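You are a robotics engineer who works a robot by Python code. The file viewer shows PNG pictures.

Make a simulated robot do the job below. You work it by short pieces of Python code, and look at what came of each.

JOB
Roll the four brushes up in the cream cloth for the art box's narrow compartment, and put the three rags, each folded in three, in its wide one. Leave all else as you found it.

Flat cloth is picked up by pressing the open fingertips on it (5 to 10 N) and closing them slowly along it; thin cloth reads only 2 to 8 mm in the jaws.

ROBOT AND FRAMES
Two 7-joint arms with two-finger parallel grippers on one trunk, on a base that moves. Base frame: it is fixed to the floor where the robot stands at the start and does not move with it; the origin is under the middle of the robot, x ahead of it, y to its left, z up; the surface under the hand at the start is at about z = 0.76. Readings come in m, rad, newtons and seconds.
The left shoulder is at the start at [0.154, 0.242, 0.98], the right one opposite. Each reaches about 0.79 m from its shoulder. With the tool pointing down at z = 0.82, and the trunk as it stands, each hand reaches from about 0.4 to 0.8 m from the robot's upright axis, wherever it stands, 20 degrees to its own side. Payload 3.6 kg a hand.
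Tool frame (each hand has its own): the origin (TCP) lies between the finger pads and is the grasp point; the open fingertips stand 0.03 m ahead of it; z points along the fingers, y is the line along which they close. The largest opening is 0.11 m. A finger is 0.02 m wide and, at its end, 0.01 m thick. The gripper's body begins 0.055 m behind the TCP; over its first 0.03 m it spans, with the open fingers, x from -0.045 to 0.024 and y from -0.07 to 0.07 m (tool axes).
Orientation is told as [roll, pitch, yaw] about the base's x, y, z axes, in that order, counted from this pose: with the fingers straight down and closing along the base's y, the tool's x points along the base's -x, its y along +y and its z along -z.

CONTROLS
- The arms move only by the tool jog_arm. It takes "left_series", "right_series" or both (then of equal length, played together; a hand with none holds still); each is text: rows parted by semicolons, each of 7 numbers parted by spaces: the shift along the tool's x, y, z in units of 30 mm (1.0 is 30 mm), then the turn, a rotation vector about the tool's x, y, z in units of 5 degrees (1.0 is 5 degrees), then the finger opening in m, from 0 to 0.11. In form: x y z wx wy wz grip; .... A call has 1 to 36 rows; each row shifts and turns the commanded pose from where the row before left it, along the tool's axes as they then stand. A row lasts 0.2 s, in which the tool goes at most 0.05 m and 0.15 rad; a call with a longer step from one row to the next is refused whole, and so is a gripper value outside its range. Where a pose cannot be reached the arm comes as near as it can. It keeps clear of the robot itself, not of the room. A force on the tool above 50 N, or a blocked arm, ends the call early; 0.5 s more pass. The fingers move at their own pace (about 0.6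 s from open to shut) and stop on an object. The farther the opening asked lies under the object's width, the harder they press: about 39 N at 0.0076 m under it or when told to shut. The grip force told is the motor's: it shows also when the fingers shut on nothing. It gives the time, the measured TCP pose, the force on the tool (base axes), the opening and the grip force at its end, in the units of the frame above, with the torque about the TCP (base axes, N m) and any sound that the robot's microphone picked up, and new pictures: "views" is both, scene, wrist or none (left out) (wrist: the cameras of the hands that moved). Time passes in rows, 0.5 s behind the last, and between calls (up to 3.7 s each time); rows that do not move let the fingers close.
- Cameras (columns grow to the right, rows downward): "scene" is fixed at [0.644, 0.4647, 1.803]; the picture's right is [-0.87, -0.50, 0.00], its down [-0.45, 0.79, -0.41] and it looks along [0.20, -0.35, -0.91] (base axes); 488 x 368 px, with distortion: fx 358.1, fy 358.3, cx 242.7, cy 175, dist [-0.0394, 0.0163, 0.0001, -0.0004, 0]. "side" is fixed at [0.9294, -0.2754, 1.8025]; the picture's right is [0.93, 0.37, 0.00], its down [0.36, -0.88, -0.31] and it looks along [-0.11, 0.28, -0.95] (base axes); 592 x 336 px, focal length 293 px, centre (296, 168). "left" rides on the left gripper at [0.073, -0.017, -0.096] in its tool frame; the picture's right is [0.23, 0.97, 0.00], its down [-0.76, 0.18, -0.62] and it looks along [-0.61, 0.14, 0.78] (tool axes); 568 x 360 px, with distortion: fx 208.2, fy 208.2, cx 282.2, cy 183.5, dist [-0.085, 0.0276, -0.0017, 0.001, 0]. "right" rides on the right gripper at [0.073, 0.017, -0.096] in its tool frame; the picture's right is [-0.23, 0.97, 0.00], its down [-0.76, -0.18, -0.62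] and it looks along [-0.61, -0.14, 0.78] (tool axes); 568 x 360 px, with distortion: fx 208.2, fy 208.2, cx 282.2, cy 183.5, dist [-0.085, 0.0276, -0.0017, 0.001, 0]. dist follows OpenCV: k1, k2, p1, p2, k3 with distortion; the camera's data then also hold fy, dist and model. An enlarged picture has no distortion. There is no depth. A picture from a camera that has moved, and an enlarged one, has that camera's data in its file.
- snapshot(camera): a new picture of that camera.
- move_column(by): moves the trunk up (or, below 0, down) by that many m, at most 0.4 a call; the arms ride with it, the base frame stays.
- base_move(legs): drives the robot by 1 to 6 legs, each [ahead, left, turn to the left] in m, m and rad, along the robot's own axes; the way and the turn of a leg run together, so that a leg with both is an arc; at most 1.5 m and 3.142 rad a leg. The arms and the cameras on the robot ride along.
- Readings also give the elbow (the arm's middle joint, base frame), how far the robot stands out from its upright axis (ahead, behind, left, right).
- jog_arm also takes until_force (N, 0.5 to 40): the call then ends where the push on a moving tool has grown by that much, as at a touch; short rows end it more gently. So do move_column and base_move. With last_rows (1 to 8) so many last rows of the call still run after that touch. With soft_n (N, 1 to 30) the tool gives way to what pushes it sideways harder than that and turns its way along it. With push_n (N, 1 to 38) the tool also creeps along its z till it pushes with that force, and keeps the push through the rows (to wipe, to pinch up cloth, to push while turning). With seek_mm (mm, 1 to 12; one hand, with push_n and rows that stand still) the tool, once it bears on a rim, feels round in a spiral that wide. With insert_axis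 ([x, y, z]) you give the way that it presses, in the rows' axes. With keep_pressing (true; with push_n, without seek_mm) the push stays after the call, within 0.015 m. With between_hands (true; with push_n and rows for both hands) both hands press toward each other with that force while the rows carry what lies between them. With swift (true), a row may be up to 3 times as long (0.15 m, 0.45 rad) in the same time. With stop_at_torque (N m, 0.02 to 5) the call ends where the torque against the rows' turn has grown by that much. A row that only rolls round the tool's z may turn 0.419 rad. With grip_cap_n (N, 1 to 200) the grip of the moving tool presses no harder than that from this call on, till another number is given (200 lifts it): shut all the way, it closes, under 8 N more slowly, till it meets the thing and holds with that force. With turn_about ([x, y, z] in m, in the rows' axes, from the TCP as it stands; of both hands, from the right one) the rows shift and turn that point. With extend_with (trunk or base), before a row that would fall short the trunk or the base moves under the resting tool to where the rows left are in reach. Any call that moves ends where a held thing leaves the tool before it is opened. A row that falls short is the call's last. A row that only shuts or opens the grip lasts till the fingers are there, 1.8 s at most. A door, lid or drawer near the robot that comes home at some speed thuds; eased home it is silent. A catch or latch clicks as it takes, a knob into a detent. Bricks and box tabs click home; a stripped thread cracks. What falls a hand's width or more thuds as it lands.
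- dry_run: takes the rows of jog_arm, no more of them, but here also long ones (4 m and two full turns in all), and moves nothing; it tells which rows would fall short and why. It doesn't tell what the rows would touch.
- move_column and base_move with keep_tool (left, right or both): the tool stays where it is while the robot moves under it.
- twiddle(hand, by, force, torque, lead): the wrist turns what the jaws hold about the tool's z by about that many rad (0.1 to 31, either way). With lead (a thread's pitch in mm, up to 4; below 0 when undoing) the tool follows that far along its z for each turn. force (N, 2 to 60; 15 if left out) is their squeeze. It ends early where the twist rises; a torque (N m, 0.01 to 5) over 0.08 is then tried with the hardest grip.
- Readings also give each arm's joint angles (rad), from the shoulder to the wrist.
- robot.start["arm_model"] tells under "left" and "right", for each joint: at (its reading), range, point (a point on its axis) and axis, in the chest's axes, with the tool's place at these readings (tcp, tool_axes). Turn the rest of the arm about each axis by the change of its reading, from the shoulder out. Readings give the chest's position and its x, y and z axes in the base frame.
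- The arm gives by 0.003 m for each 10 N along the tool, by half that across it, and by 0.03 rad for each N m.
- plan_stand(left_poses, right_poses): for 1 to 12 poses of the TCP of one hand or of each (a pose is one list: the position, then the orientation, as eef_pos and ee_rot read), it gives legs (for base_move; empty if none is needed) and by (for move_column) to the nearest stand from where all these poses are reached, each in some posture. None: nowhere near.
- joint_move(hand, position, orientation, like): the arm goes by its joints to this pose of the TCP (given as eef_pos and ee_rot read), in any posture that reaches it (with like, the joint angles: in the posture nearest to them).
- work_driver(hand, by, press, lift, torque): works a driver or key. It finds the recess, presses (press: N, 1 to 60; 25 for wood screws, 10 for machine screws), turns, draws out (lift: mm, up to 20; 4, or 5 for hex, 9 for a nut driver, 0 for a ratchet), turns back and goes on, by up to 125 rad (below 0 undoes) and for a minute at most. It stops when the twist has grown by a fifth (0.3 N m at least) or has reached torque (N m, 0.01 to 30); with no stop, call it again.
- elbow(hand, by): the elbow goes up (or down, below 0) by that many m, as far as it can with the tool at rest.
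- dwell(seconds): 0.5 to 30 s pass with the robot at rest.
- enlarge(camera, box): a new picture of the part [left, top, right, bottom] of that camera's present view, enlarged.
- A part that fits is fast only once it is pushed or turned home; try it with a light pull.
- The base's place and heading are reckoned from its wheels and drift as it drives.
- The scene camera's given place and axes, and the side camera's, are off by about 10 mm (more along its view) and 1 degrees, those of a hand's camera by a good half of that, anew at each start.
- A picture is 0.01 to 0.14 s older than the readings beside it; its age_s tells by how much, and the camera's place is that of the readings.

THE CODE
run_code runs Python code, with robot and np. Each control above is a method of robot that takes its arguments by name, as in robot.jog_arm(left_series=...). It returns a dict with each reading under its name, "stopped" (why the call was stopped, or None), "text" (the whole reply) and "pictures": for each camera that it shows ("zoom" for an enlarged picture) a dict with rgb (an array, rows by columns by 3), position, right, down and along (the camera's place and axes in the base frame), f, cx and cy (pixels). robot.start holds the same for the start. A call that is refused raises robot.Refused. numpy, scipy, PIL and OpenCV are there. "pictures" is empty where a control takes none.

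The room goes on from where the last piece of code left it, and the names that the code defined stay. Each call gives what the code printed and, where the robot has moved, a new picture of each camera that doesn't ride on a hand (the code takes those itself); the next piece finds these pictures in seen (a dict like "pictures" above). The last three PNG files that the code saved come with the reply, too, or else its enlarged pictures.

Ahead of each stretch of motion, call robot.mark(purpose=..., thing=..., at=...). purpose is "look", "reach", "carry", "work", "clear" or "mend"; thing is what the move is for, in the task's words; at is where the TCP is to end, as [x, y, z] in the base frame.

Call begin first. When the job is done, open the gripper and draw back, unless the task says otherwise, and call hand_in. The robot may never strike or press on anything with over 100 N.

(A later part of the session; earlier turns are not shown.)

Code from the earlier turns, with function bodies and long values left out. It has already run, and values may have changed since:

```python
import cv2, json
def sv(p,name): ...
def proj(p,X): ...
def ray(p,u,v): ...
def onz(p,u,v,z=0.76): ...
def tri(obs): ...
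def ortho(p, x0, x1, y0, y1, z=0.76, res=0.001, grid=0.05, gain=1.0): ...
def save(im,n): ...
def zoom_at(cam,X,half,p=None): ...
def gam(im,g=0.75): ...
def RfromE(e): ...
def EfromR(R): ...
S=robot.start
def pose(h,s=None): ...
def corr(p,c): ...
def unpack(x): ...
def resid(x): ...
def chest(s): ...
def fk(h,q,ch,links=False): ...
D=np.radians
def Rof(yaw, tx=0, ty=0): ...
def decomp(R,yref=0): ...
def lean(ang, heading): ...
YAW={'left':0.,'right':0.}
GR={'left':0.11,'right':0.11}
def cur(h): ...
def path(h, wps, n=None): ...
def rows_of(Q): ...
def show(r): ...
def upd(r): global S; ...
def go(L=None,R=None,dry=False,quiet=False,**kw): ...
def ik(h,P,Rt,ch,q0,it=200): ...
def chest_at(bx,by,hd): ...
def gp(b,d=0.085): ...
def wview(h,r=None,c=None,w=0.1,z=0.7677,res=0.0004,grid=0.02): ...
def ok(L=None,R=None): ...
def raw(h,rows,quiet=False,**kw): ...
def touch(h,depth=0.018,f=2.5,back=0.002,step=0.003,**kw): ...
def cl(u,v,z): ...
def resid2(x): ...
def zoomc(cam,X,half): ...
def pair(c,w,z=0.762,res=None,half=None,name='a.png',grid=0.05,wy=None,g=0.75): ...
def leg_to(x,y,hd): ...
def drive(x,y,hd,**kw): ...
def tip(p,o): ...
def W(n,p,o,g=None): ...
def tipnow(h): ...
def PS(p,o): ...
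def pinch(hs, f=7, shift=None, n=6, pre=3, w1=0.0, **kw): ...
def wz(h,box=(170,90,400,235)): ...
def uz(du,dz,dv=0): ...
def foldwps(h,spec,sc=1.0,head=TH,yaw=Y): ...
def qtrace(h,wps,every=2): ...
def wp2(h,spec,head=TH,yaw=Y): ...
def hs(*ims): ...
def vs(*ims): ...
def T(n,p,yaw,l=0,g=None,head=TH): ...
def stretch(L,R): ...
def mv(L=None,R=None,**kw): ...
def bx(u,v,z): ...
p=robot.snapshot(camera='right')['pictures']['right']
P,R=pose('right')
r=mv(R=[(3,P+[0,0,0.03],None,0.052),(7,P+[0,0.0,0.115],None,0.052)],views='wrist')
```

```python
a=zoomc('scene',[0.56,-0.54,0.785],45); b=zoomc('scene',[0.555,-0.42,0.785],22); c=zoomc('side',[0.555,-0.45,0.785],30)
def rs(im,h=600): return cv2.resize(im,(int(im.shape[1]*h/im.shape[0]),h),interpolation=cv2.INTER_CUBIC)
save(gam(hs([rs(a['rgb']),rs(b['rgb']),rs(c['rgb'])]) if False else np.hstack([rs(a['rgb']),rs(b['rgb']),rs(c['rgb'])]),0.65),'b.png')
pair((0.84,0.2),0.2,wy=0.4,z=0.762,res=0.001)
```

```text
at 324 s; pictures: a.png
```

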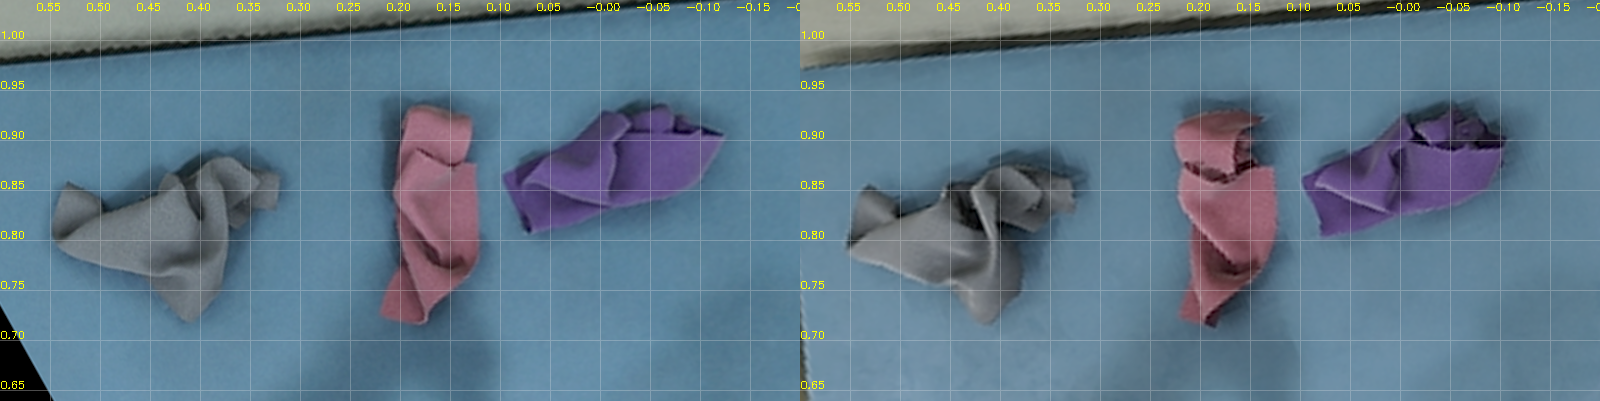

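```python
a=zoomc('scene',[0.56,-0.54,0.785],45); b=zoomc('scene',[0.555,-0.42,0.785],22); c=zoomc('side',[0.555,-0.45,0.785],30)
im=np.hstack([rs(a['rgb']),rs(b['rgb']),rs(c['rgb'])]); print(im.shape)
save(gam(im,0.65),'c.png')
```

```text
(600, 2631, 3)
at 324 s; pictures: none, as the robot has not moved
```

```python
save(gam(rs(a['rgb']),0.65),'a.png'); save(gam(rs(b['rgb']),0.65),'b.png'); save(gam(rs(c['rgb']),0.65),'c.png')
```

```text
at 324 s; pictures: a.png, b.png, c.png
```

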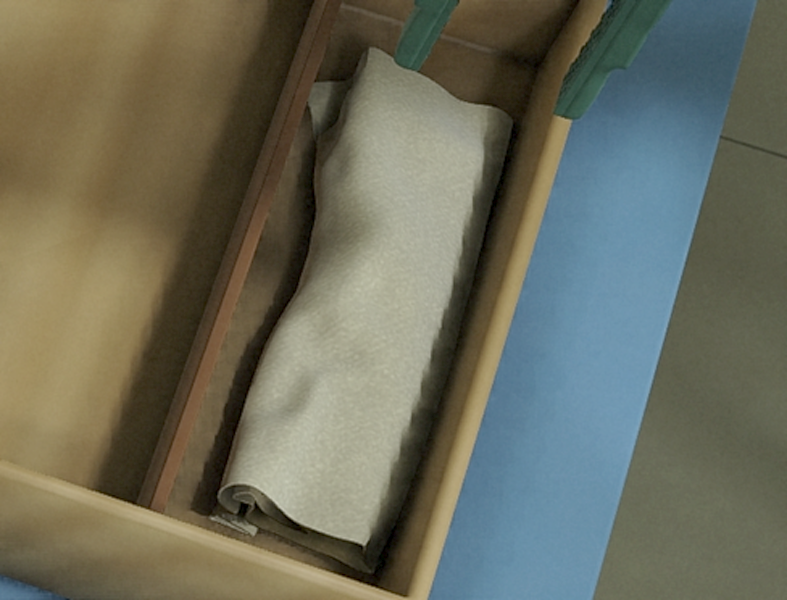

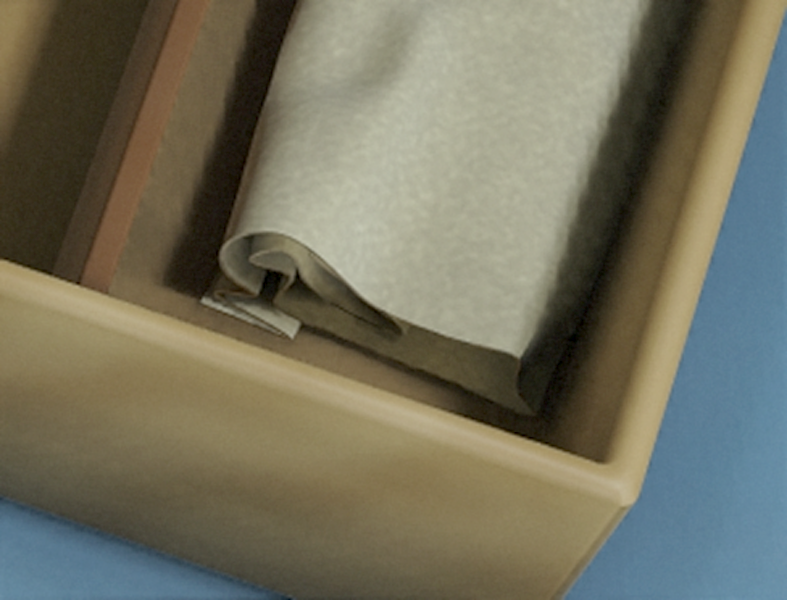

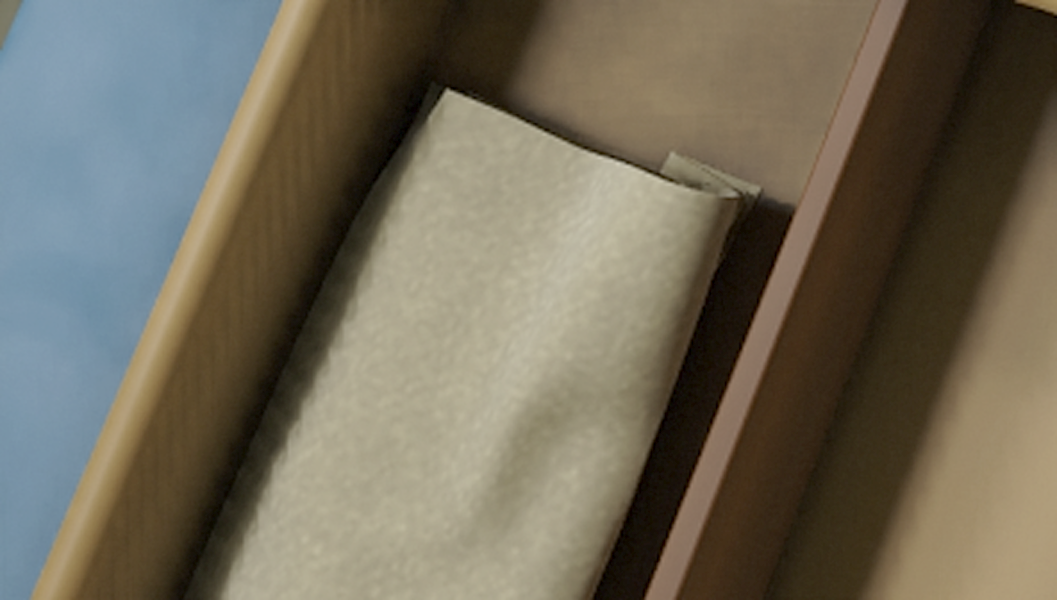

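```python
def two(c,half=36,name='a.png',g=0.6,h=640):
    a=zoomc('scene',c,half); b=zoomc('side',c,half*0.9)
    def sq(p):
        im=p['rgb']; H,Wd=im.shape[:2]; s=min(H,Wd); x0=(Wd-s)//2; y0=(H-s)//2
        q=dict(p); k=h/s
        q['rgb']=cv2.resize(im[y0:y0+s,x0:x0+s],(h,h),interpolation=cv2.INTER_CUBIC)
        q['f']=p['f']*k; q['cx']=(p['cx']-x0+0.5)*k-0.5; q['cy']=(p['cy']-y0+0.5)*k-0.5
        if 'fy' in q: q['fy']=p['fy']*k
        return q
    a=sq(a); b=sq(b)
    save(gam(np.hstack([a['rgb'],b['rgb']]),g),name); return a,b
PU=two([0.875,-0.01,0.775],50,'a.png'); PI=two([0.83,0.17,0.775],52,'b.png'); GRY=two([0.81,0.43,0.775],60,'c.png')
```

```text
at 324 s; pictures: a.png, b.png, c.png
```

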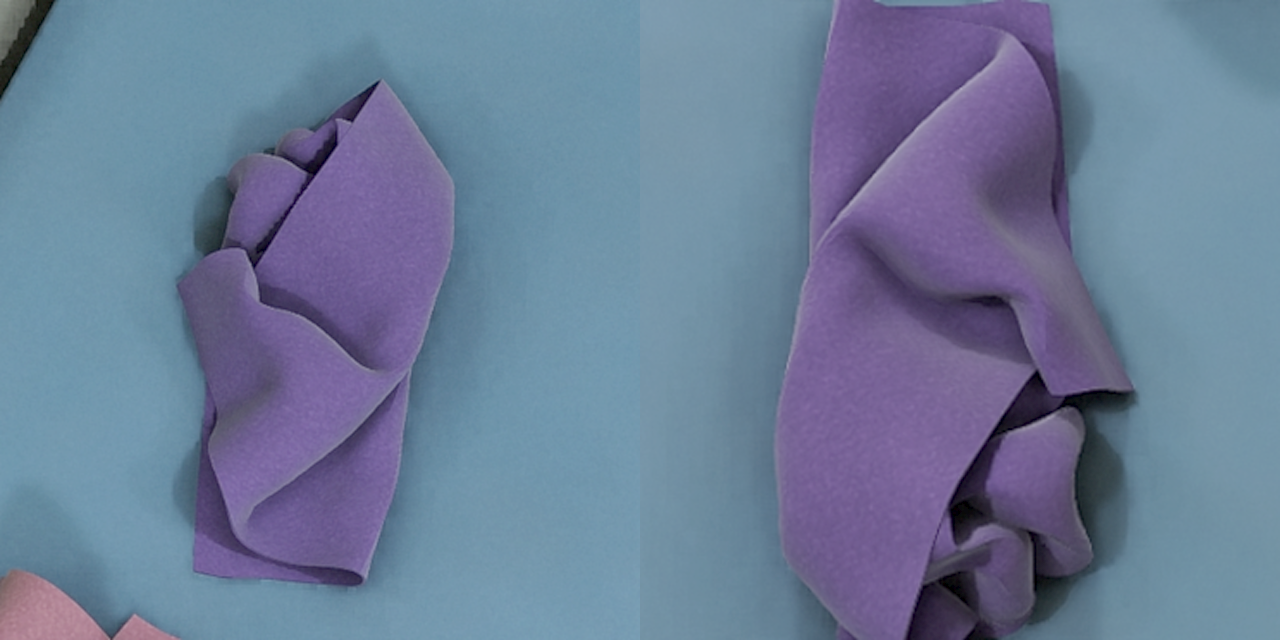

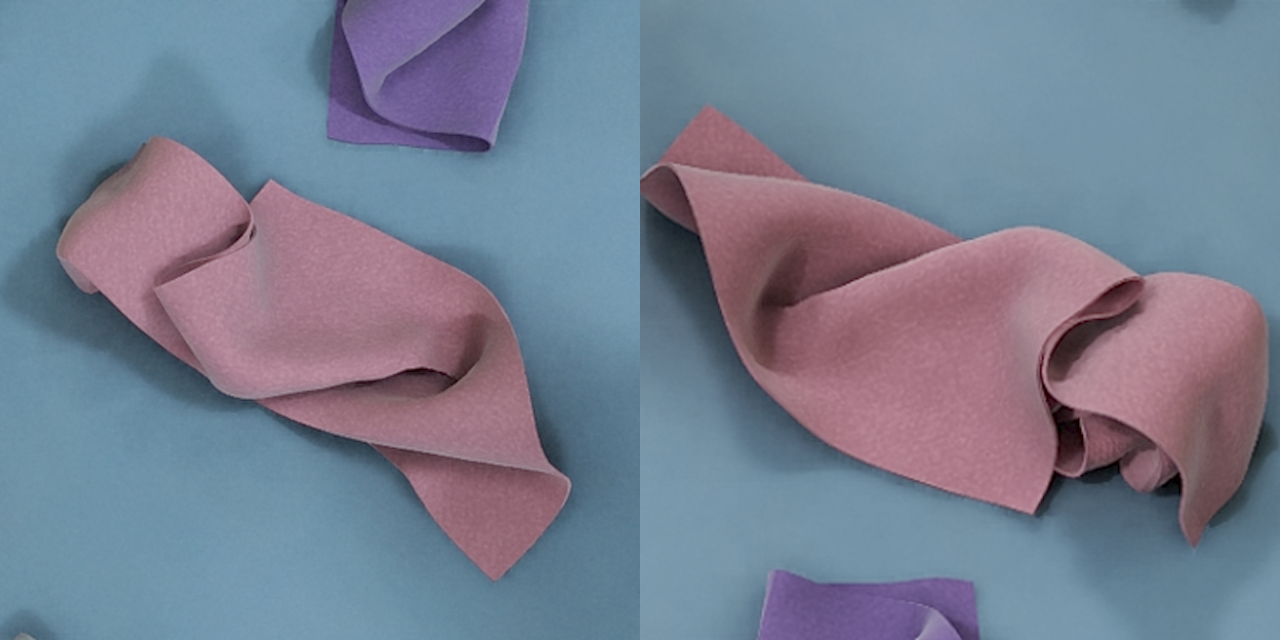

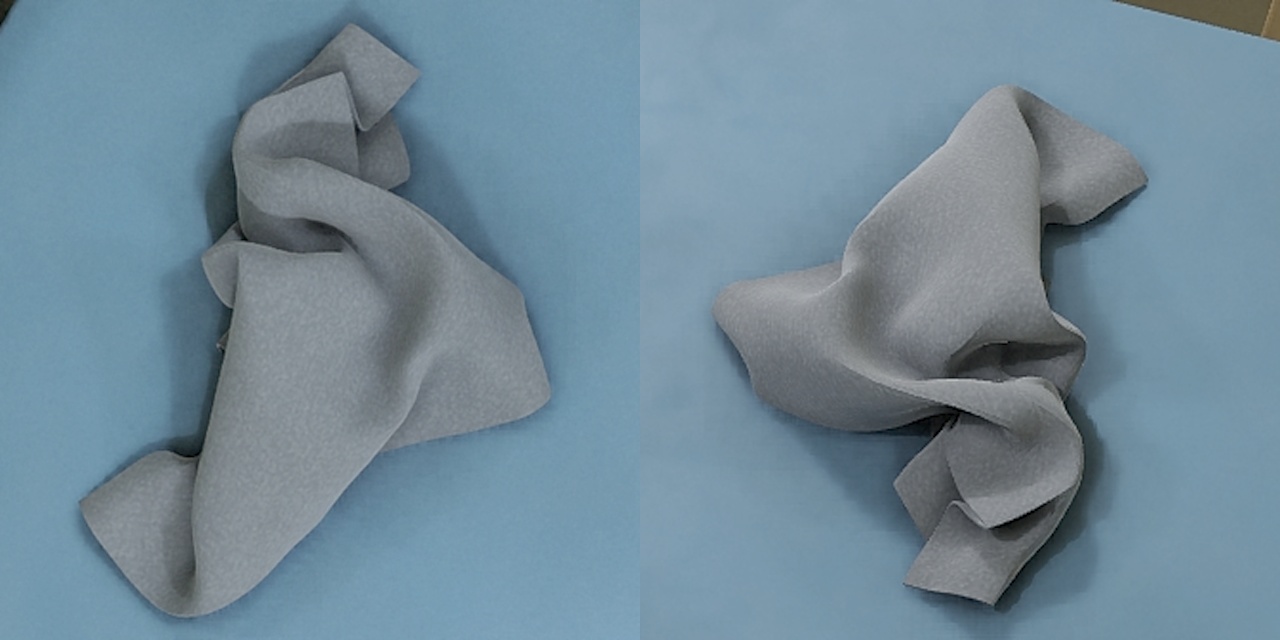

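```python
def t2(P,s,d,nm=''):
    X,e=tri([(P[0],*s),(P[1],d[0]-640,d[1])]); print(nm,X.round(4),np.round(e,4)); return X
print('pink')
pts=[t2(PI,(497,580),(708,105),'A'),t2(PI,(570,487),(640,188),'f1'),t2(PI,(553,468),(678,172),'f2'),t2(PI,(520,345),(722,320),'e'),t2(PI,(485,283),(765,390),'e'),t2(PI,(270,180),(1035,513),'B')]
print(sum(np.linalg.norm(pts[i+1]-pts[i]) for i in range(len(pts)-1)))
pts=[pts[-1],t2(PI,(248,203),(1056,450)),t2(PI,(245,245),(1043,350)),t2(PI,(155,288),(1143,280)),t2(PI,(250,220),(1050,385)),t2(PI,(190,150),(1165,445)),t2(PI,(145,142),(1195,548),'C')]
print(sum(np.linalg.norm(pts[i+1]-pts[i]) for i in range(len(pts)-1)))
print('purple')
t2(PU,(195,572),(1050,5),'A'); t2(PU,(178,285),(1135,390),'B'); t2(PU,(245,250),(1052,395),'B2'); t2(PU,(258,300),(1012,300)); t2(PU,(210,450),(1055,160))
print('grey')
t2(GRY,(80,503),(1148,182),'A'); t2(GRY,(340,72),(990,527),'B'); t2(GRY,(420,68),(905,583),'C1'); t2(GRY,(352,25),(997,603),'C2'); t2(GRY,(408,180),(893,483),'D'); t2(GRY,(548,400),(715,305),'E');t2(GRY,(192,615),(1010,85),'F');t2(GRY,(240,250),(1050,305),'G')
```

```text
pink
A [0.7244 0.2209 0.7612] [0.0008 0.0008]
f1 [0.7168 0.1801 0.772 ] [0.0011 0.0011]
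f2 [0.7267 0.1821 0.7878] [0.0036 0.0036]
e [0.7586 0.1437 0.7795] [0.0023 0.0023]
e [0.7808 0.1276 0.7777] [0.0012 0.0012]
B [0.8743 0.1262 0.7637] [0.0004 0.0004]
0.23429837583510804
 [0.8737 0.1431 0.778 ] [0.0004 0.0004]
 [0.8605 0.1644 0.7998] [0.0006 0.0006]
 [0.8807 0.1963 0.8034] [0.0002 0.0002]
 [0.8653 0.1547 0.7976] [0.0006 0.0006]
 [0.9014 0.1449 0.8043] [0.0047 0.0047]
C [0.9253 0.1352 0.7608] [0.0003 0.0003]
0.22643061867371442
purple
A [0.8641 0.0986 0.7599] [0.0007 0.0007]
B [ 0.9293 -0.0035  0.7602] [0.0004 0.0004]
B2 [ 0.9078 -0.0193  0.7827] [0.0001 0.0001]
 [0.8891 0.0008 0.7919] [0.0015 0.0015]
 [0.883  0.0529 0.7621] [0.0004 0.0004]
grey
A [0.858  0.5336 0.7574] [0.0001 0.0001]
B [0.8529 0.3445 0.7864] [0.0003 0.0003]
C1 [0.8293 0.3239 0.7624] [0. 0.]
C2 [0.8637 0.324  0.7698] [0.0018 0.0018]
D [0.8101 0.365  0.7591] [0.0002 0.0002]
E [0.7172 0.4114 0.7623] [0.0005 0.0005]
F [0.794  0.5441 0.7738] [0.001 0.001]
G [0.8443 0.4246 0.8148] [0.0004 0.0004]
at 324 s; pictures: none, as the robot has not moved
```

```python
def uv(u,v,z): return np.array([u*np.cos(D(5.5))-v*np.sin(D(5.5)),u*np.sin(D(5.5))+v*np.cos(D(5.5)),z])
def touv(p): return np.array([p[0]*np.cos(D(5.5))+p[1]*np.sin(D(5.5)),-p[0]*np.sin(D(5.5))+p[1]*np.cos(D(5.5))])
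def simseq(h,stand,seq,q0=None,start=None):
    ch=chest_at(*stand); q=np.array(S[h+'_joint angles'] if q0 is None else q0)
    p,R,_=fk(h,q,ch); prev=None
    b=S['robot x, y, heading']
    prev=np.r_[p,YAW[h]+stand[2]-np.degrees(b[2]),0,0] if start is None else start
    for nm,tp,o in seq:
        o=(o,0,0) if np.isscalar(o) else o
        cur=np.r_[tip(np.array(tp,float),o),o]; worst=0
        for s in np.linspace(0,1,14)[1:]:
            v=prev+(cur-prev)*s; q,e1,e2=ik(h,v[:3],Rof(*v[3:6]),ch,q); worst=max(worst,e1)
        print(h,nm,np.round(q,2),round(worst,4)); prev=cur
st=(0.11,0.14,12); VC=0.13
print(YAW,GR)
simseq('right',st,[('pre',(0.852,0.125,0.83),-91),('B',(0.852,0.125,0.762),-91),('lift',(0.82,0.08,0.83),(-130,*lean(25,130))),('hang',uv(0.56,VC-0.09,1.05),(-174.5,*lean(30,30))),('start',uv(0.48,VC-0.09,1.0),(-174.5,*lean(15,95))),('far',uv(0.77,VC-0.09,0.79),(-174.5,*lean(10,95))),('fold',uv(0.61,VC-0.09,0.77),(-174.5,*lean(10,95))),('near',uv(0.53,VC-0.09,0.76),-174.5)])
simseq('left',st,[('pre',(0.72,0.2,0.83),-10),('A',(0.72,0.2,0.757),-10),('hang',uv(0.56,VC+0.09,1.05),(5.5,*lean(30,-20))),('start',uv(0.48,VC+0.09,1.0),(5.5,*lean(15,-85))),('far',uv(0.77,VC+0.09,0.79),(5.5,*lean(10,-85))),('fold',uv(0.61,VC+0.09,0.77),(5.5,*lean(10,-85))),('near',uv(0.53,VC+0.09,0.76),5.5)])
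simseq('left',st,[('pre',(0.72,0.2,0.83),-190),('A',(0.72,0.2,0.757),-190),('hang',uv(0.56,VC+0.09,1.05),(-174.5,*lean(30,-20))),('start',uv(0.48,VC+0.09,1.0),(-174.5,*lean(15,-85))),('far',uv(0.77,VC+0.09,0.79),(-174.5,*lean(10,-85))),('fold',uv(0.61,VC+0.09,0.77),(-174.5,*lean(10,-85))),('near',uv(0.53,VC+0.09,0.76),-174.5)])
```

```text
{'left': np.float64(-60.103272709223354), 'right': np.float64(-84.28203436794071)} {'left': 0.030000000000000002, 'right': 0.052}
right pre [ 2.18  0.24 -1.83  0.79 -1.89  1.92 -1.44] 0.0001
right B [ 2.05  0.26 -1.81  0.83 -1.91  1.78 -1.35] 0.0
right lift [ 2.09  0.47 -1.69  0.81 -1.71  2.06 -0.99] 0.0001
right hang [ 2.65  0.79 -1.22  2.24 -1.86  2.1   0.97] 0.0
right start [ 2.42  0.81 -1.07  2.29 -1.48  2.04  1.14] 0.0001
right far [ 2.02  0.64 -1.59  1.52 -1.96  1.74  0.45] 0.0
right fold [ 1.95  0.86 -1.54  2.22 -2.06  1.7   0.96] 0.0002
right near [ 1.99  0.71 -1.6   2.44 -2.16  1.87  1.24] 0.0001
left pre [ 2.09 -0.11 -1.54  1.    2.36 -2.03  1.42] 0.0
left A [ 1.95 -0.1  -1.58  1.04  2.18 -1.9   1.37] 0.0
left hang [ 2.66  0.54 -1.33  2.08  2.52 -1.83  2.12] 0.0
left start [ 2.49  0.56 -1.25  2.12  2.86 -1.85  2.2 ] 0.0006
left far [ 1.9   0.18 -1.37  1.14  2.19 -1.93  1.47] 0.0
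left fold [ 1.88  0.47 -1.46  1.96  2.13 -1.8   1.94] 0.0
left near [ 2.    0.38 -1.62  2.19  2.17 -1.84  2.28] 0.0002
left pre [ 1.72 -0.26 -0.83  1.    2.17 -2.86 -1.23] 0.0001
left A [ 1.47 -0.34 -0.65  1.04  1.75 -2.83 -1.42] 0.0002
left hang [ 2.28  0.37 -0.89  2.08  2.7  -2.47 -0.52] 0.0001
left start [ 2.49  0.56 -1.25  2.12  2.86 -1.85 -0.94] 0.0006
left far [ 1.9   0.18 -1.37  1.14  2.19 -1.93 -1.67] 0.0
left fold [ 1.88  0.47 -1.46  1.96  2.13 -1.8  -1.2 ] 0.0
left near [ 2.    0.38 -1.62  2.19  2.17 -1.84 -0.86] 0.0002
at 324 s; pictures: none, as the robot has not moved
```

```python
robot.mark(purpose='reach',thing='pink rag',at=[0.852,0.125,0.792])
r=drive(0.105,0.14,12)
r=mv(L=[W(10,(0.665,0.255,0.85),(-10,0,0),0.025)],R=[W(5,(0.77,0.0,0.88),(-85,0,0),0.035),W(10,(0.852,0.118,0.825),(-91,0,0),0.025)],views='wrist')
a,pl=wview('left',r,c=(0.73,0.2),w=0.1,z=0.761); b,pr=wview('right',r,c=(0.85,0.125),w=0.1,z=0.764)
save(np.hstack([a,b]),'a.png'); save(gam(np.hstack([pl['rgb'],pr['rgb']])),'b.png')
```

```text
t=326.9 stopped=None base [0.1014, 0.1413, 0.207]
  left [0.5983 0.5006 0.8902] [-53.2  -0.1  -0.1] F [0.2, -0.4, 0.2] w 0.0278 gf 0.2 q [ 2.    0.87 -1.33  1.81  2.52 -2.32  0.67]
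  right [ 0.6705 -0.1168  0.9342] [-77.4  -0.1  -0.1] F [-0.2, -0.1, -0.2] w 0.05 gf 0.0 q [ 2.63  1.2  -1.94  1.9  -2.03  2.18 -1.66]
t=330.0 stopped=None base [0.1013, 0.1409, 0.207]
  left [0.6659 0.2542 0.8793] [-10.   0.   0.] F [0.2, -0.3, 0.2] w 0.0248 gf 0.0 q [ 2.15  0.16 -1.57  1.41  2.42 -2.    1.54]
  right [0.852  0.1171 0.8547] [-90.9  -0.1  -0.1] F [0.0, -0.4, -0.1] w 0.024 gf 0.1 q [ 2.14  0.22 -1.83  0.72 -1.91  1.91 -1.48]
  > left joints allow a turn about the tool's z of: [5.061, -1.92] | right joints allow a turn about the tool's z of: [4.538, -1.396]
at 330 s; pictures: scene, side, a.png, b.png
```

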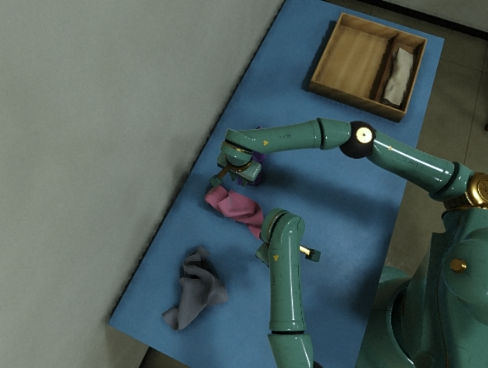

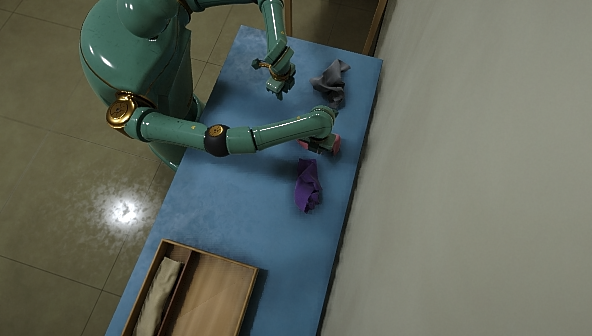

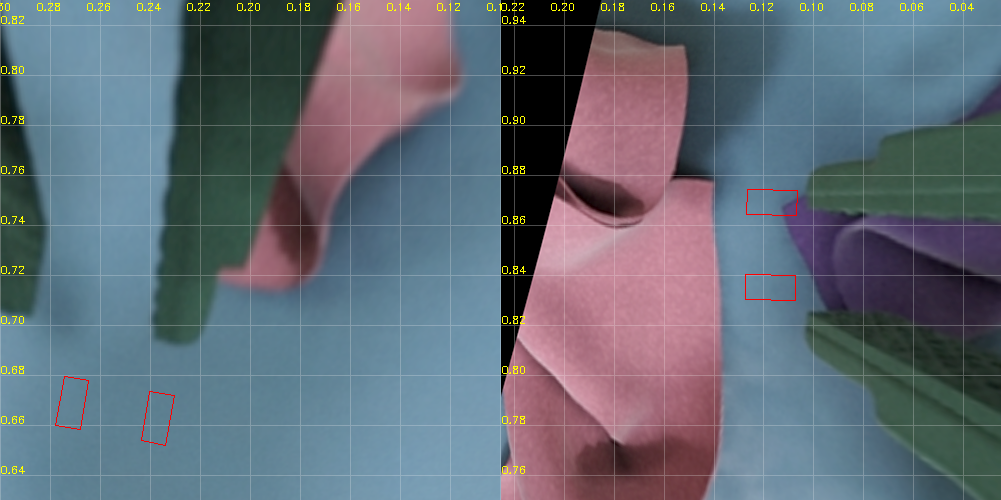

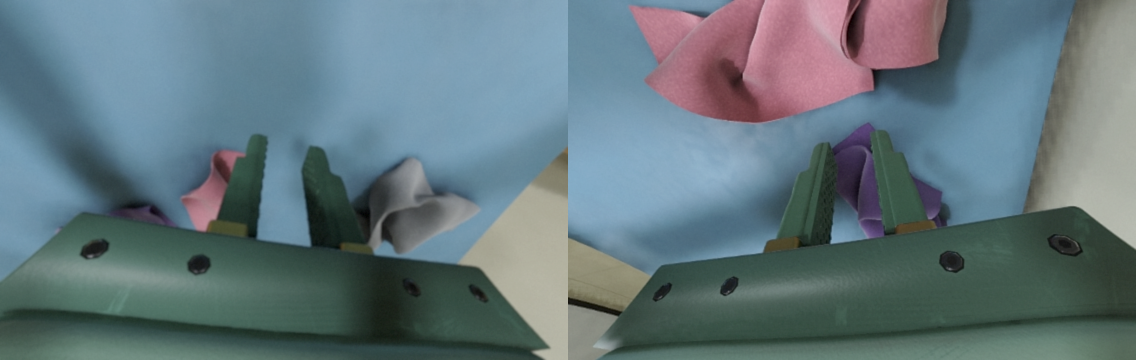

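```python
DR=np.zeros(3)   # robot frame minus fixed frame
def fover(h,half=30,name='a.png',dr=None,g=0.6,ret=False):
    dr=DR if dr is None else dr
    P,R=pose(h); c=P+R@[0,0,0.02]-dr
    a,b=two(c,half,name); ims=[]
    for p in (a,b):
        im=gam(p['rgb'],g).copy()
        for s in (-1,1):
            cs=np.array([P-dr+R@np.array([x,s*(S[h+'_gripper_width']/2+0.0025+y),0.03]) for x,y in ((-.01,0),(.01,0),(.01,.008),(-.01,.008))])
            cv2.polylines(im,[proj(p,cs).round().astype(np.int32)],True,(255,0,0),1)
        ims.append(im)
    save(np.hstack(ims),name); return a,b
fl=fover('left',30,'a.png'); fr=fover('right',30,'b.png')
```

```text
at 330 s; pictures: a.png, b.png
```

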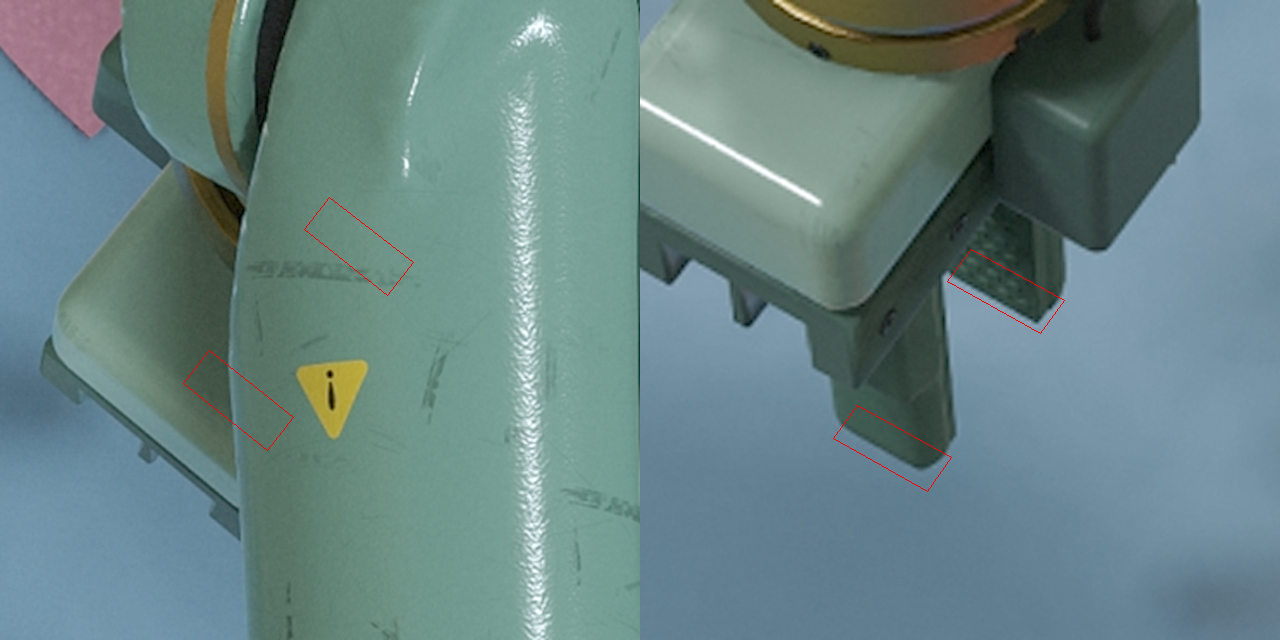

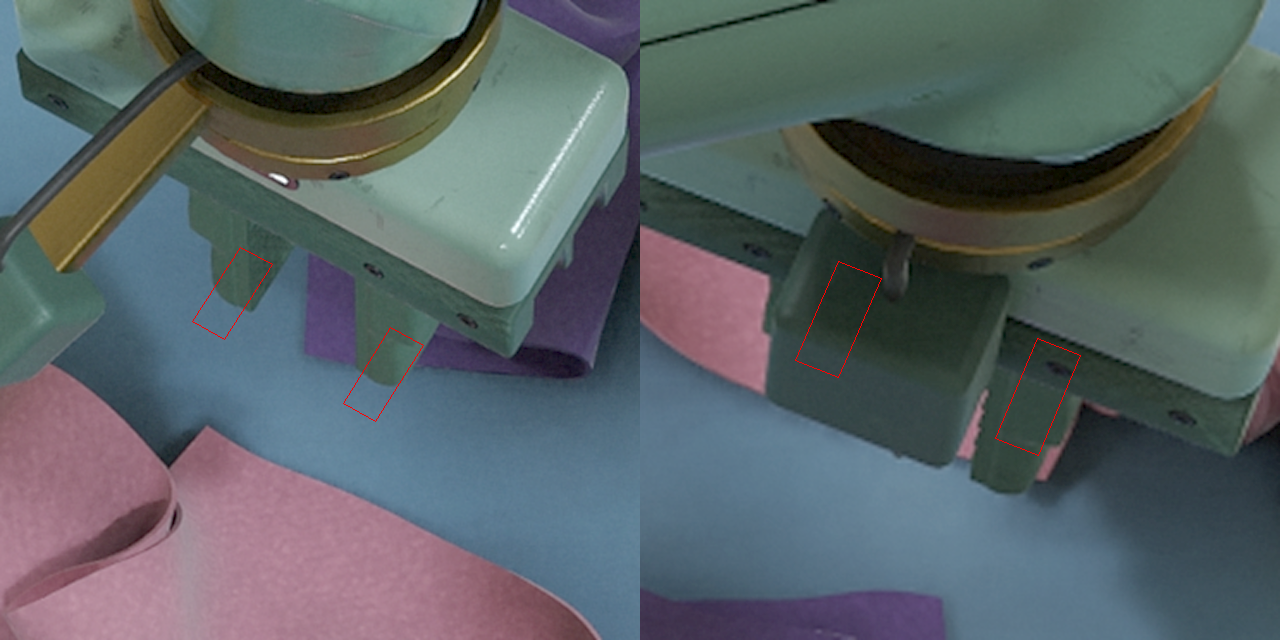

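```python
r=mv(R=[W(3,(0.8535,0.135,0.79),(-91,0,0),0.026),W(6,(0.8535,0.135,0.7665),(-91,0,0),0.026)],views='wrist')
b,pr=wview('right',r,w=0.06,z=0.763,res=0.0002)
save(np.hstack([b,rs(wz('right'))]),'a.png'); fr=fover('right',30,'b.png',dr=np.array([0,0.0093,0]))
```

```text
t=331.7 stopped=None base [0.1013, 0.1409, 0.207]
  left [0.6659 0.2542 0.8792] [-10.1   0.    0. ] F [0.3, -0.3, 0.1] w 0.0248 gf 0.0 q [ 2.15  0.16 -1.57  1.42  2.42 -2.    1.54]
  right [0.853  0.1352 0.7967] [-91.   -0.1  -0.1] F [0.1, 0.1, 0.0] w 0.027 gf 0.1 q [ 2.03  0.17 -1.81  0.67 -1.91  1.8  -1.43]
  > right joints allow a turn about the tool's z of: [4.538, -1.571]
Traceback (most recent call last):
  File "code101", line 3, in <module>
    save(np.hstack([b,rs(wz('right'))]),'a.png'); fr=fover('right',30,'b.png',dr=np.array([0,0.0093,0]))
         ~~~~~~~~~^^^^^^^^^^^^^^^^^^^^^
ValueError: all the input array dimensions except for the concatenation axis must match exactly, but along dimension 0, the array at index 0 has size 601 and the array at index 1 has size 600
at 332 s; pictures: scene, side, 514_zoom.png
```

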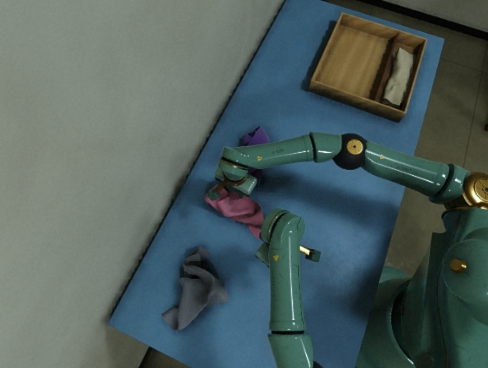

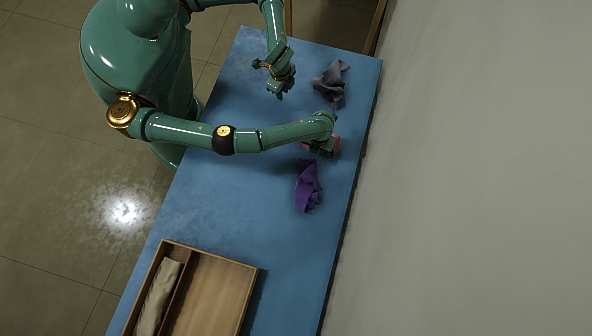

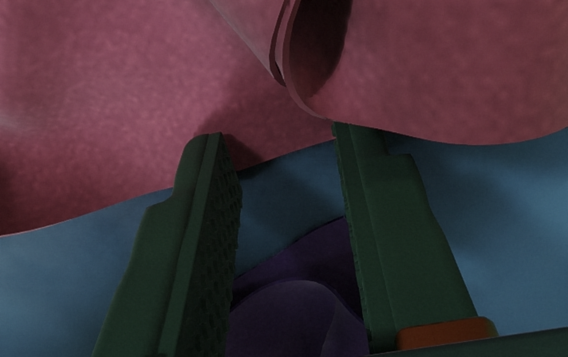

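```python
def hcat(ims,h=600): return np.hstack([rs(i,h) for i in ims])
save(hcat([b]),'a.png'); fr=fover('right',22,'b.png',dr=np.array([0,0.0093,0]))
```

```text
at 332 s; pictures: a.png, b.png
```

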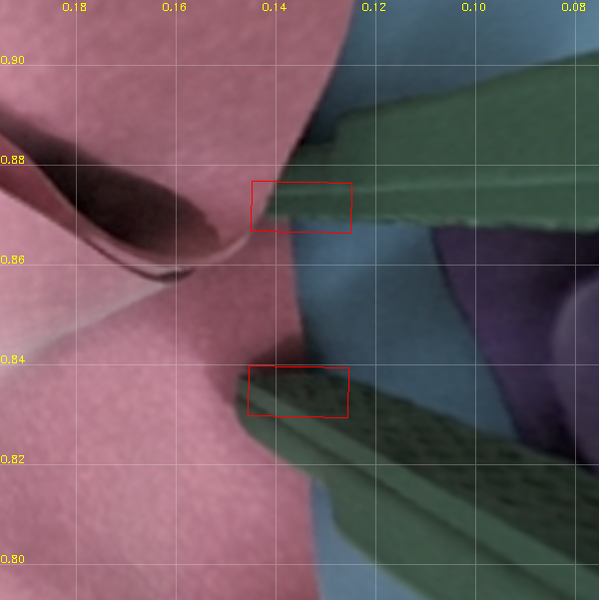

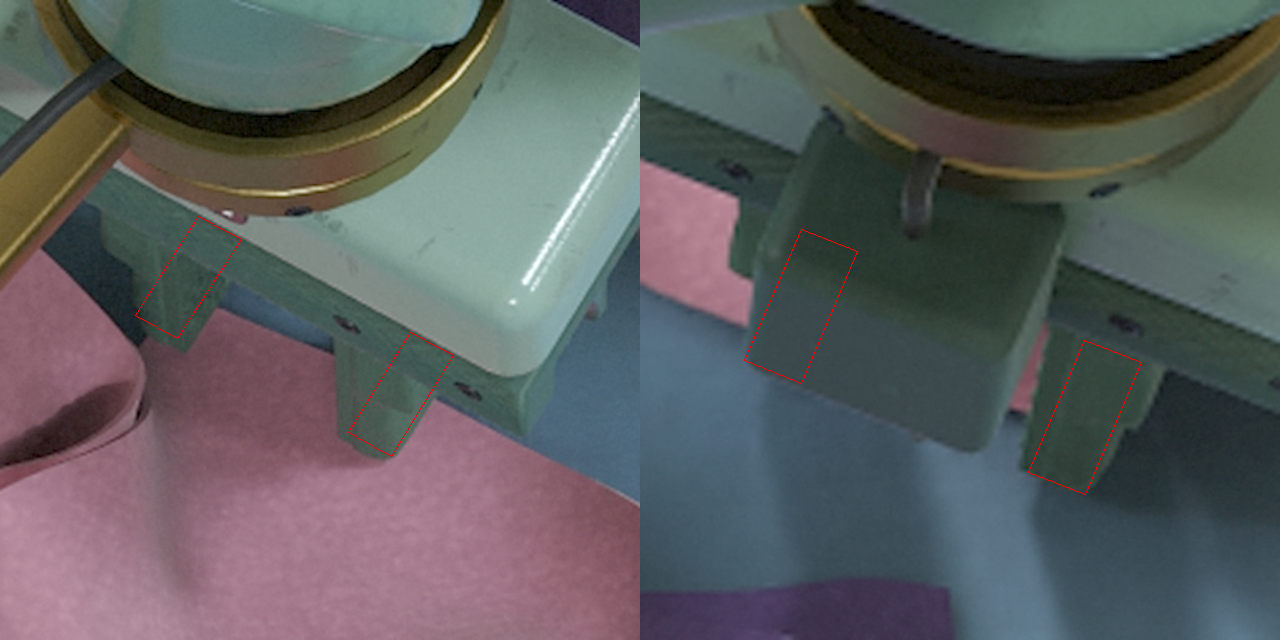

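```python
r=pinch(['right'],f=7,pre=4)
robot.mark(purpose='work',thing='pink rag',at=[0.82,0.07,0.85])
r=mv(R=[W(4,(0.848,0.128,0.80),(-95,*lean(5,120)),0.0)],views='wrist')
save(wz('right'),'a.png'); fr=fover('right',45,'b.png',dr=np.array([0,0.0093,0]))
```

```text
t=339.2 stopped=None base [0.1013, 0.1409, 0.207]
  left [0.6653 0.2543 0.8799] [-10.1   0.    0. ] F [-0.1, -0.2, 0.1] w 0.0248 gf 0.0 q [ 2.15  0.16 -1.57  1.42  2.42 -2.    1.54]
  right [0.8531 0.1352 0.794 ] [-90.9   0.4   0.1] F [0.4, -0.1, 6.9] w 0.0024 gf 6.0 q [ 2.02  0.17 -1.81  0.66 -1.9   1.79 -1.43]
  > right joints allow a turn about the tool's z of: [4.538, -1.571]
t=340.4 stopped=None base [0.1013, 0.1409, 0.207]
  left [0.6657 0.2541 0.8799] [-10.1   0.    0. ] F [0.1, -0.5, 0.1] w 0.0248 gf 0.0 q [ 2.15  0.16 -1.57  1.42  2.42 -2.    1.54]
  right [0.8499 0.1256 0.8259] [-95.2   4.2   2.4] F [0.0, -0.2, -0.2] w 0.0022 gf 5.1 q [ 2.07  0.22 -1.78  0.7  -1.86  1.86 -1.4 ]
  > right joints allow a turn about the tool's z of: [4.538, -1.571]
at 340 s; pictures: scene, side, a.png, b.png
```

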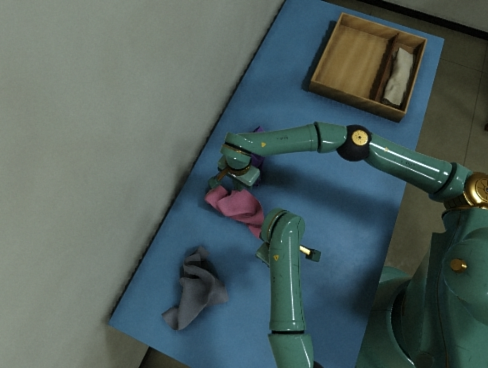

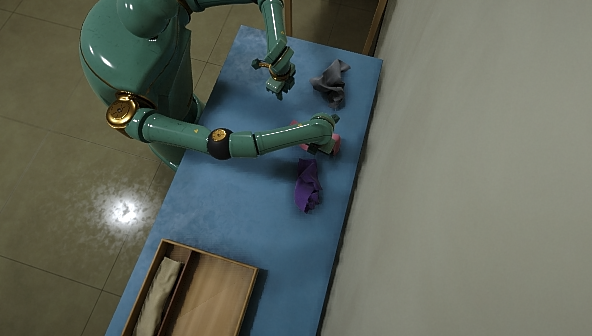

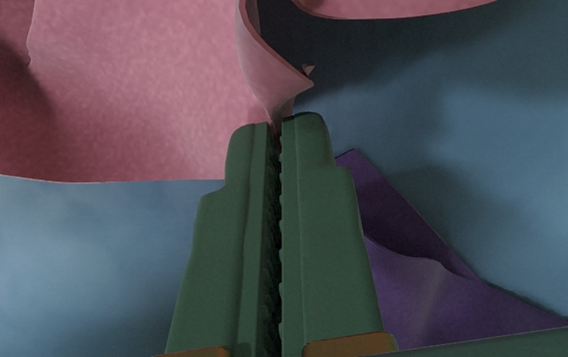

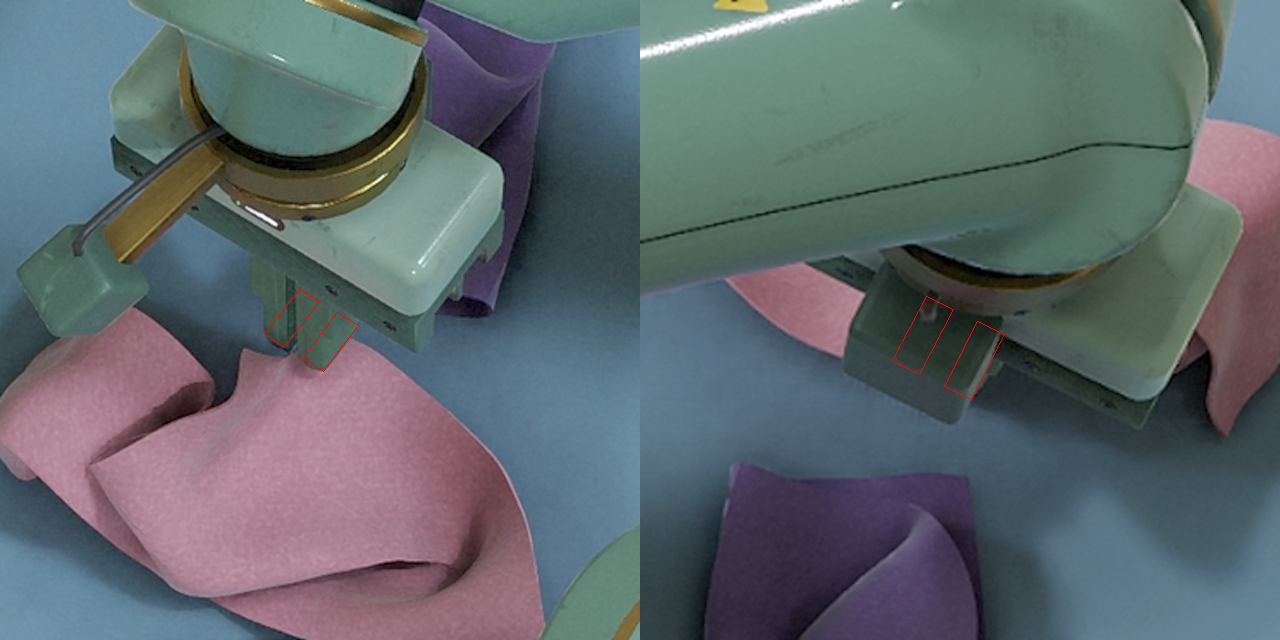

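```python
print(r['text'])
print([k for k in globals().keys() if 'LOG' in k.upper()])
```

```text
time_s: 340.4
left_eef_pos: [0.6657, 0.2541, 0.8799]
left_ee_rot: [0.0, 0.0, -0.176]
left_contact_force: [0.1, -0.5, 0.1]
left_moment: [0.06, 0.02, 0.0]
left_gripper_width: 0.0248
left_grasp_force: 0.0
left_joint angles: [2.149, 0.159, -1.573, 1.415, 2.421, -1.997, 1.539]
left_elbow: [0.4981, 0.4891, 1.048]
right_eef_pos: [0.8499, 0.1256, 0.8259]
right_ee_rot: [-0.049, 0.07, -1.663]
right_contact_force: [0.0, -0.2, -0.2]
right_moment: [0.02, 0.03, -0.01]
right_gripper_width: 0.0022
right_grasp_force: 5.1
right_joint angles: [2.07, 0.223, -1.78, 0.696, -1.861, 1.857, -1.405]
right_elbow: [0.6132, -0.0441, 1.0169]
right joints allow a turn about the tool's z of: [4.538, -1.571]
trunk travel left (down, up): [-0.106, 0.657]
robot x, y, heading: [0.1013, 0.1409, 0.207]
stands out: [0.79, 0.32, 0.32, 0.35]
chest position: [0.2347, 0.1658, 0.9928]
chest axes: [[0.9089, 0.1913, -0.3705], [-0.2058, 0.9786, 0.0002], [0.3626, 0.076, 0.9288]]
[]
at 340 s; pictures: none, as the robot has not moved
```

```python
robot.mark(purpose='reach',thing='pink rag',at=[0.721,0.2,0.787])
r=mv(R=[W(7,(0.815,0.088,0.835),(-135,*lean(25,125)),0.0)],L=[W(3,(0.675,0.245,0.84),(-10,0,0),0.025),W(9,(0.719,0.204,0.80),(-10,0,0),0.025)],views='wrist',grip_cap_n=200)
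a,pl=wview('left',r,w=0.06,z=0.759,res=0.0002)
save(hcat([a,wz('left')]),'a.png'); fl=fover('left',60,'b.png',dr=np.array([0.001,-0.002,0]))
```

```text
t=342.9 stopped=None base [0.1013, 0.1409, 0.207]
  left [0.7191 0.2043 0.8297] [-10.1   0.    0.1] F [0.0, -0.2, 0.1] w 0.0248 gf 0.1 q [ 2.02 -0.1  -1.57  0.99  2.28 -1.96  1.36]
  right [0.823  0.0785 0.8621] [-135.3   20.1   14.5] F [0.3, -0.5, -0.4] w 0.0022 gf 5.1 q [ 2.07  0.45 -1.65  0.81 -1.71  2.01 -0.86]
  > left joints allow a turn about the tool's z of: [4.712, -1.92] | right joints allow a turn about the tool's z of: [3.84, -2.094]
at 343 s; pictures: scene, side, a.png, b.png
```

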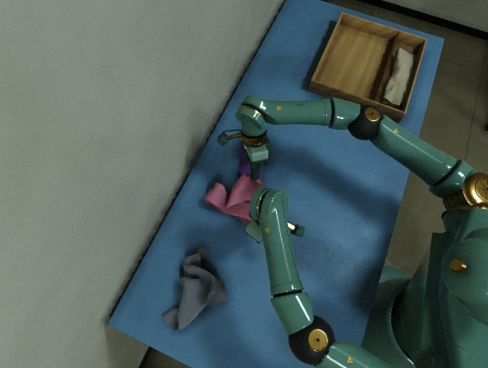

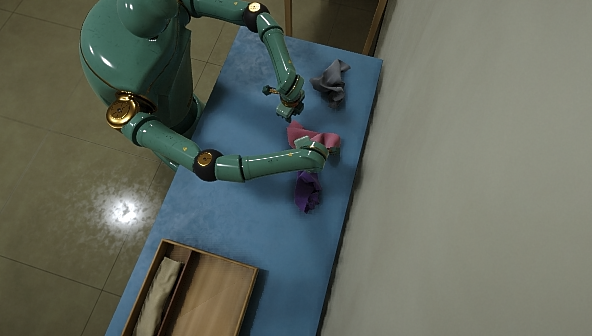

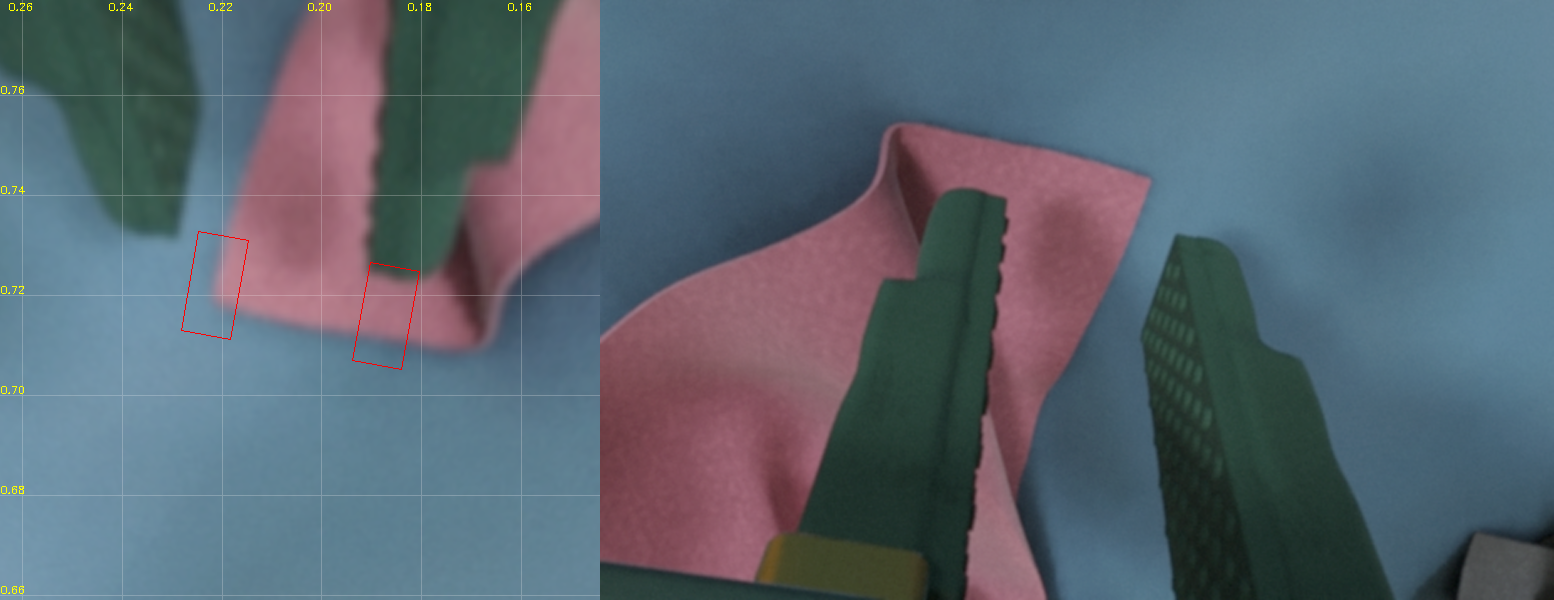

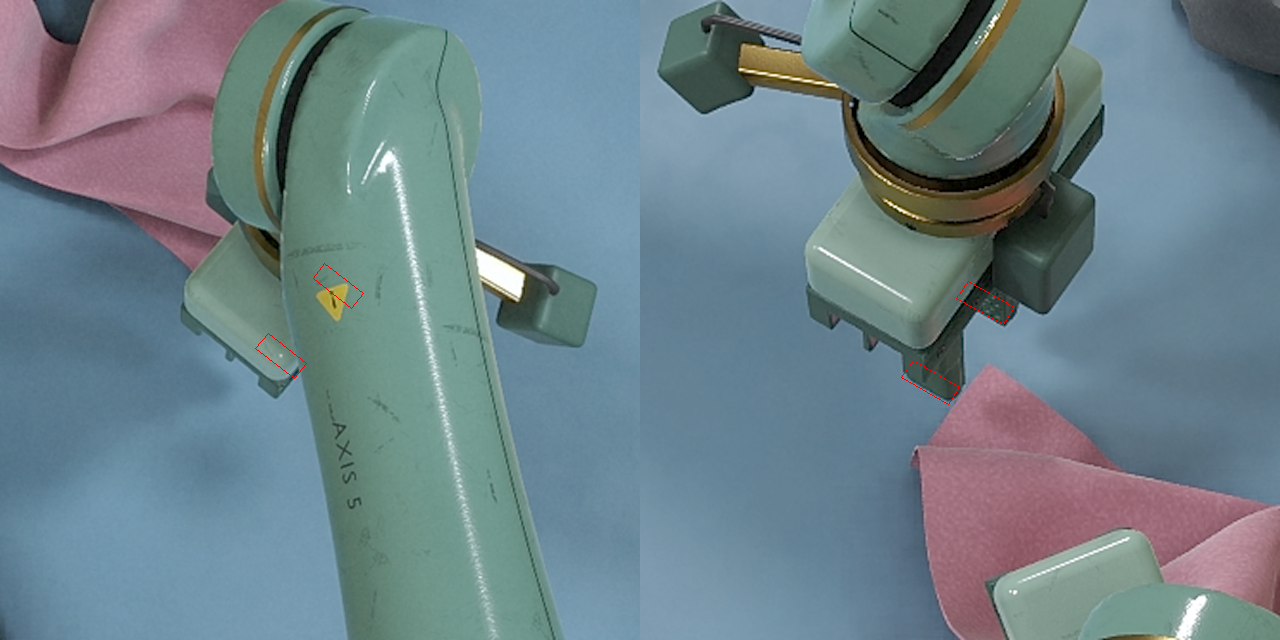

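```python
r=mv(L=[W(3,(0.7165,0.203,0.771),(-10.5,0,0),0.026),W(5,(0.7165,0.1985,0.7605),(-10.5,0,0),0.026)],views='wrist')
a,pl=wview('left',r,w=0.06,z=0.759,res=0.0002)
save(hcat([a,wz('left')]),'a.png')
```

```text
t=344.2 stopped=None base [0.1013, 0.1409, 0.207]
  left [0.7168 0.1979 0.79  ] [-10.1   0.    0.1] F [-0.1, -0.4, -0.2] w 0.0248 gf 0.0 q [ 1.95 -0.11 -1.59  1.    2.19 -1.89  1.34]
  right [0.8225 0.0788 0.8621] [-135.3   20.1   14.5] F [0.1, -0.3, -0.6] w 0.0022 gf 4.7 q [ 2.07  0.46 -1.65  0.82 -1.71  2.01 -0.86]
  > left joints allow a turn about the tool's z of: [4.538, -2.094]
at 344 s; pictures: scene, side, a.png
```

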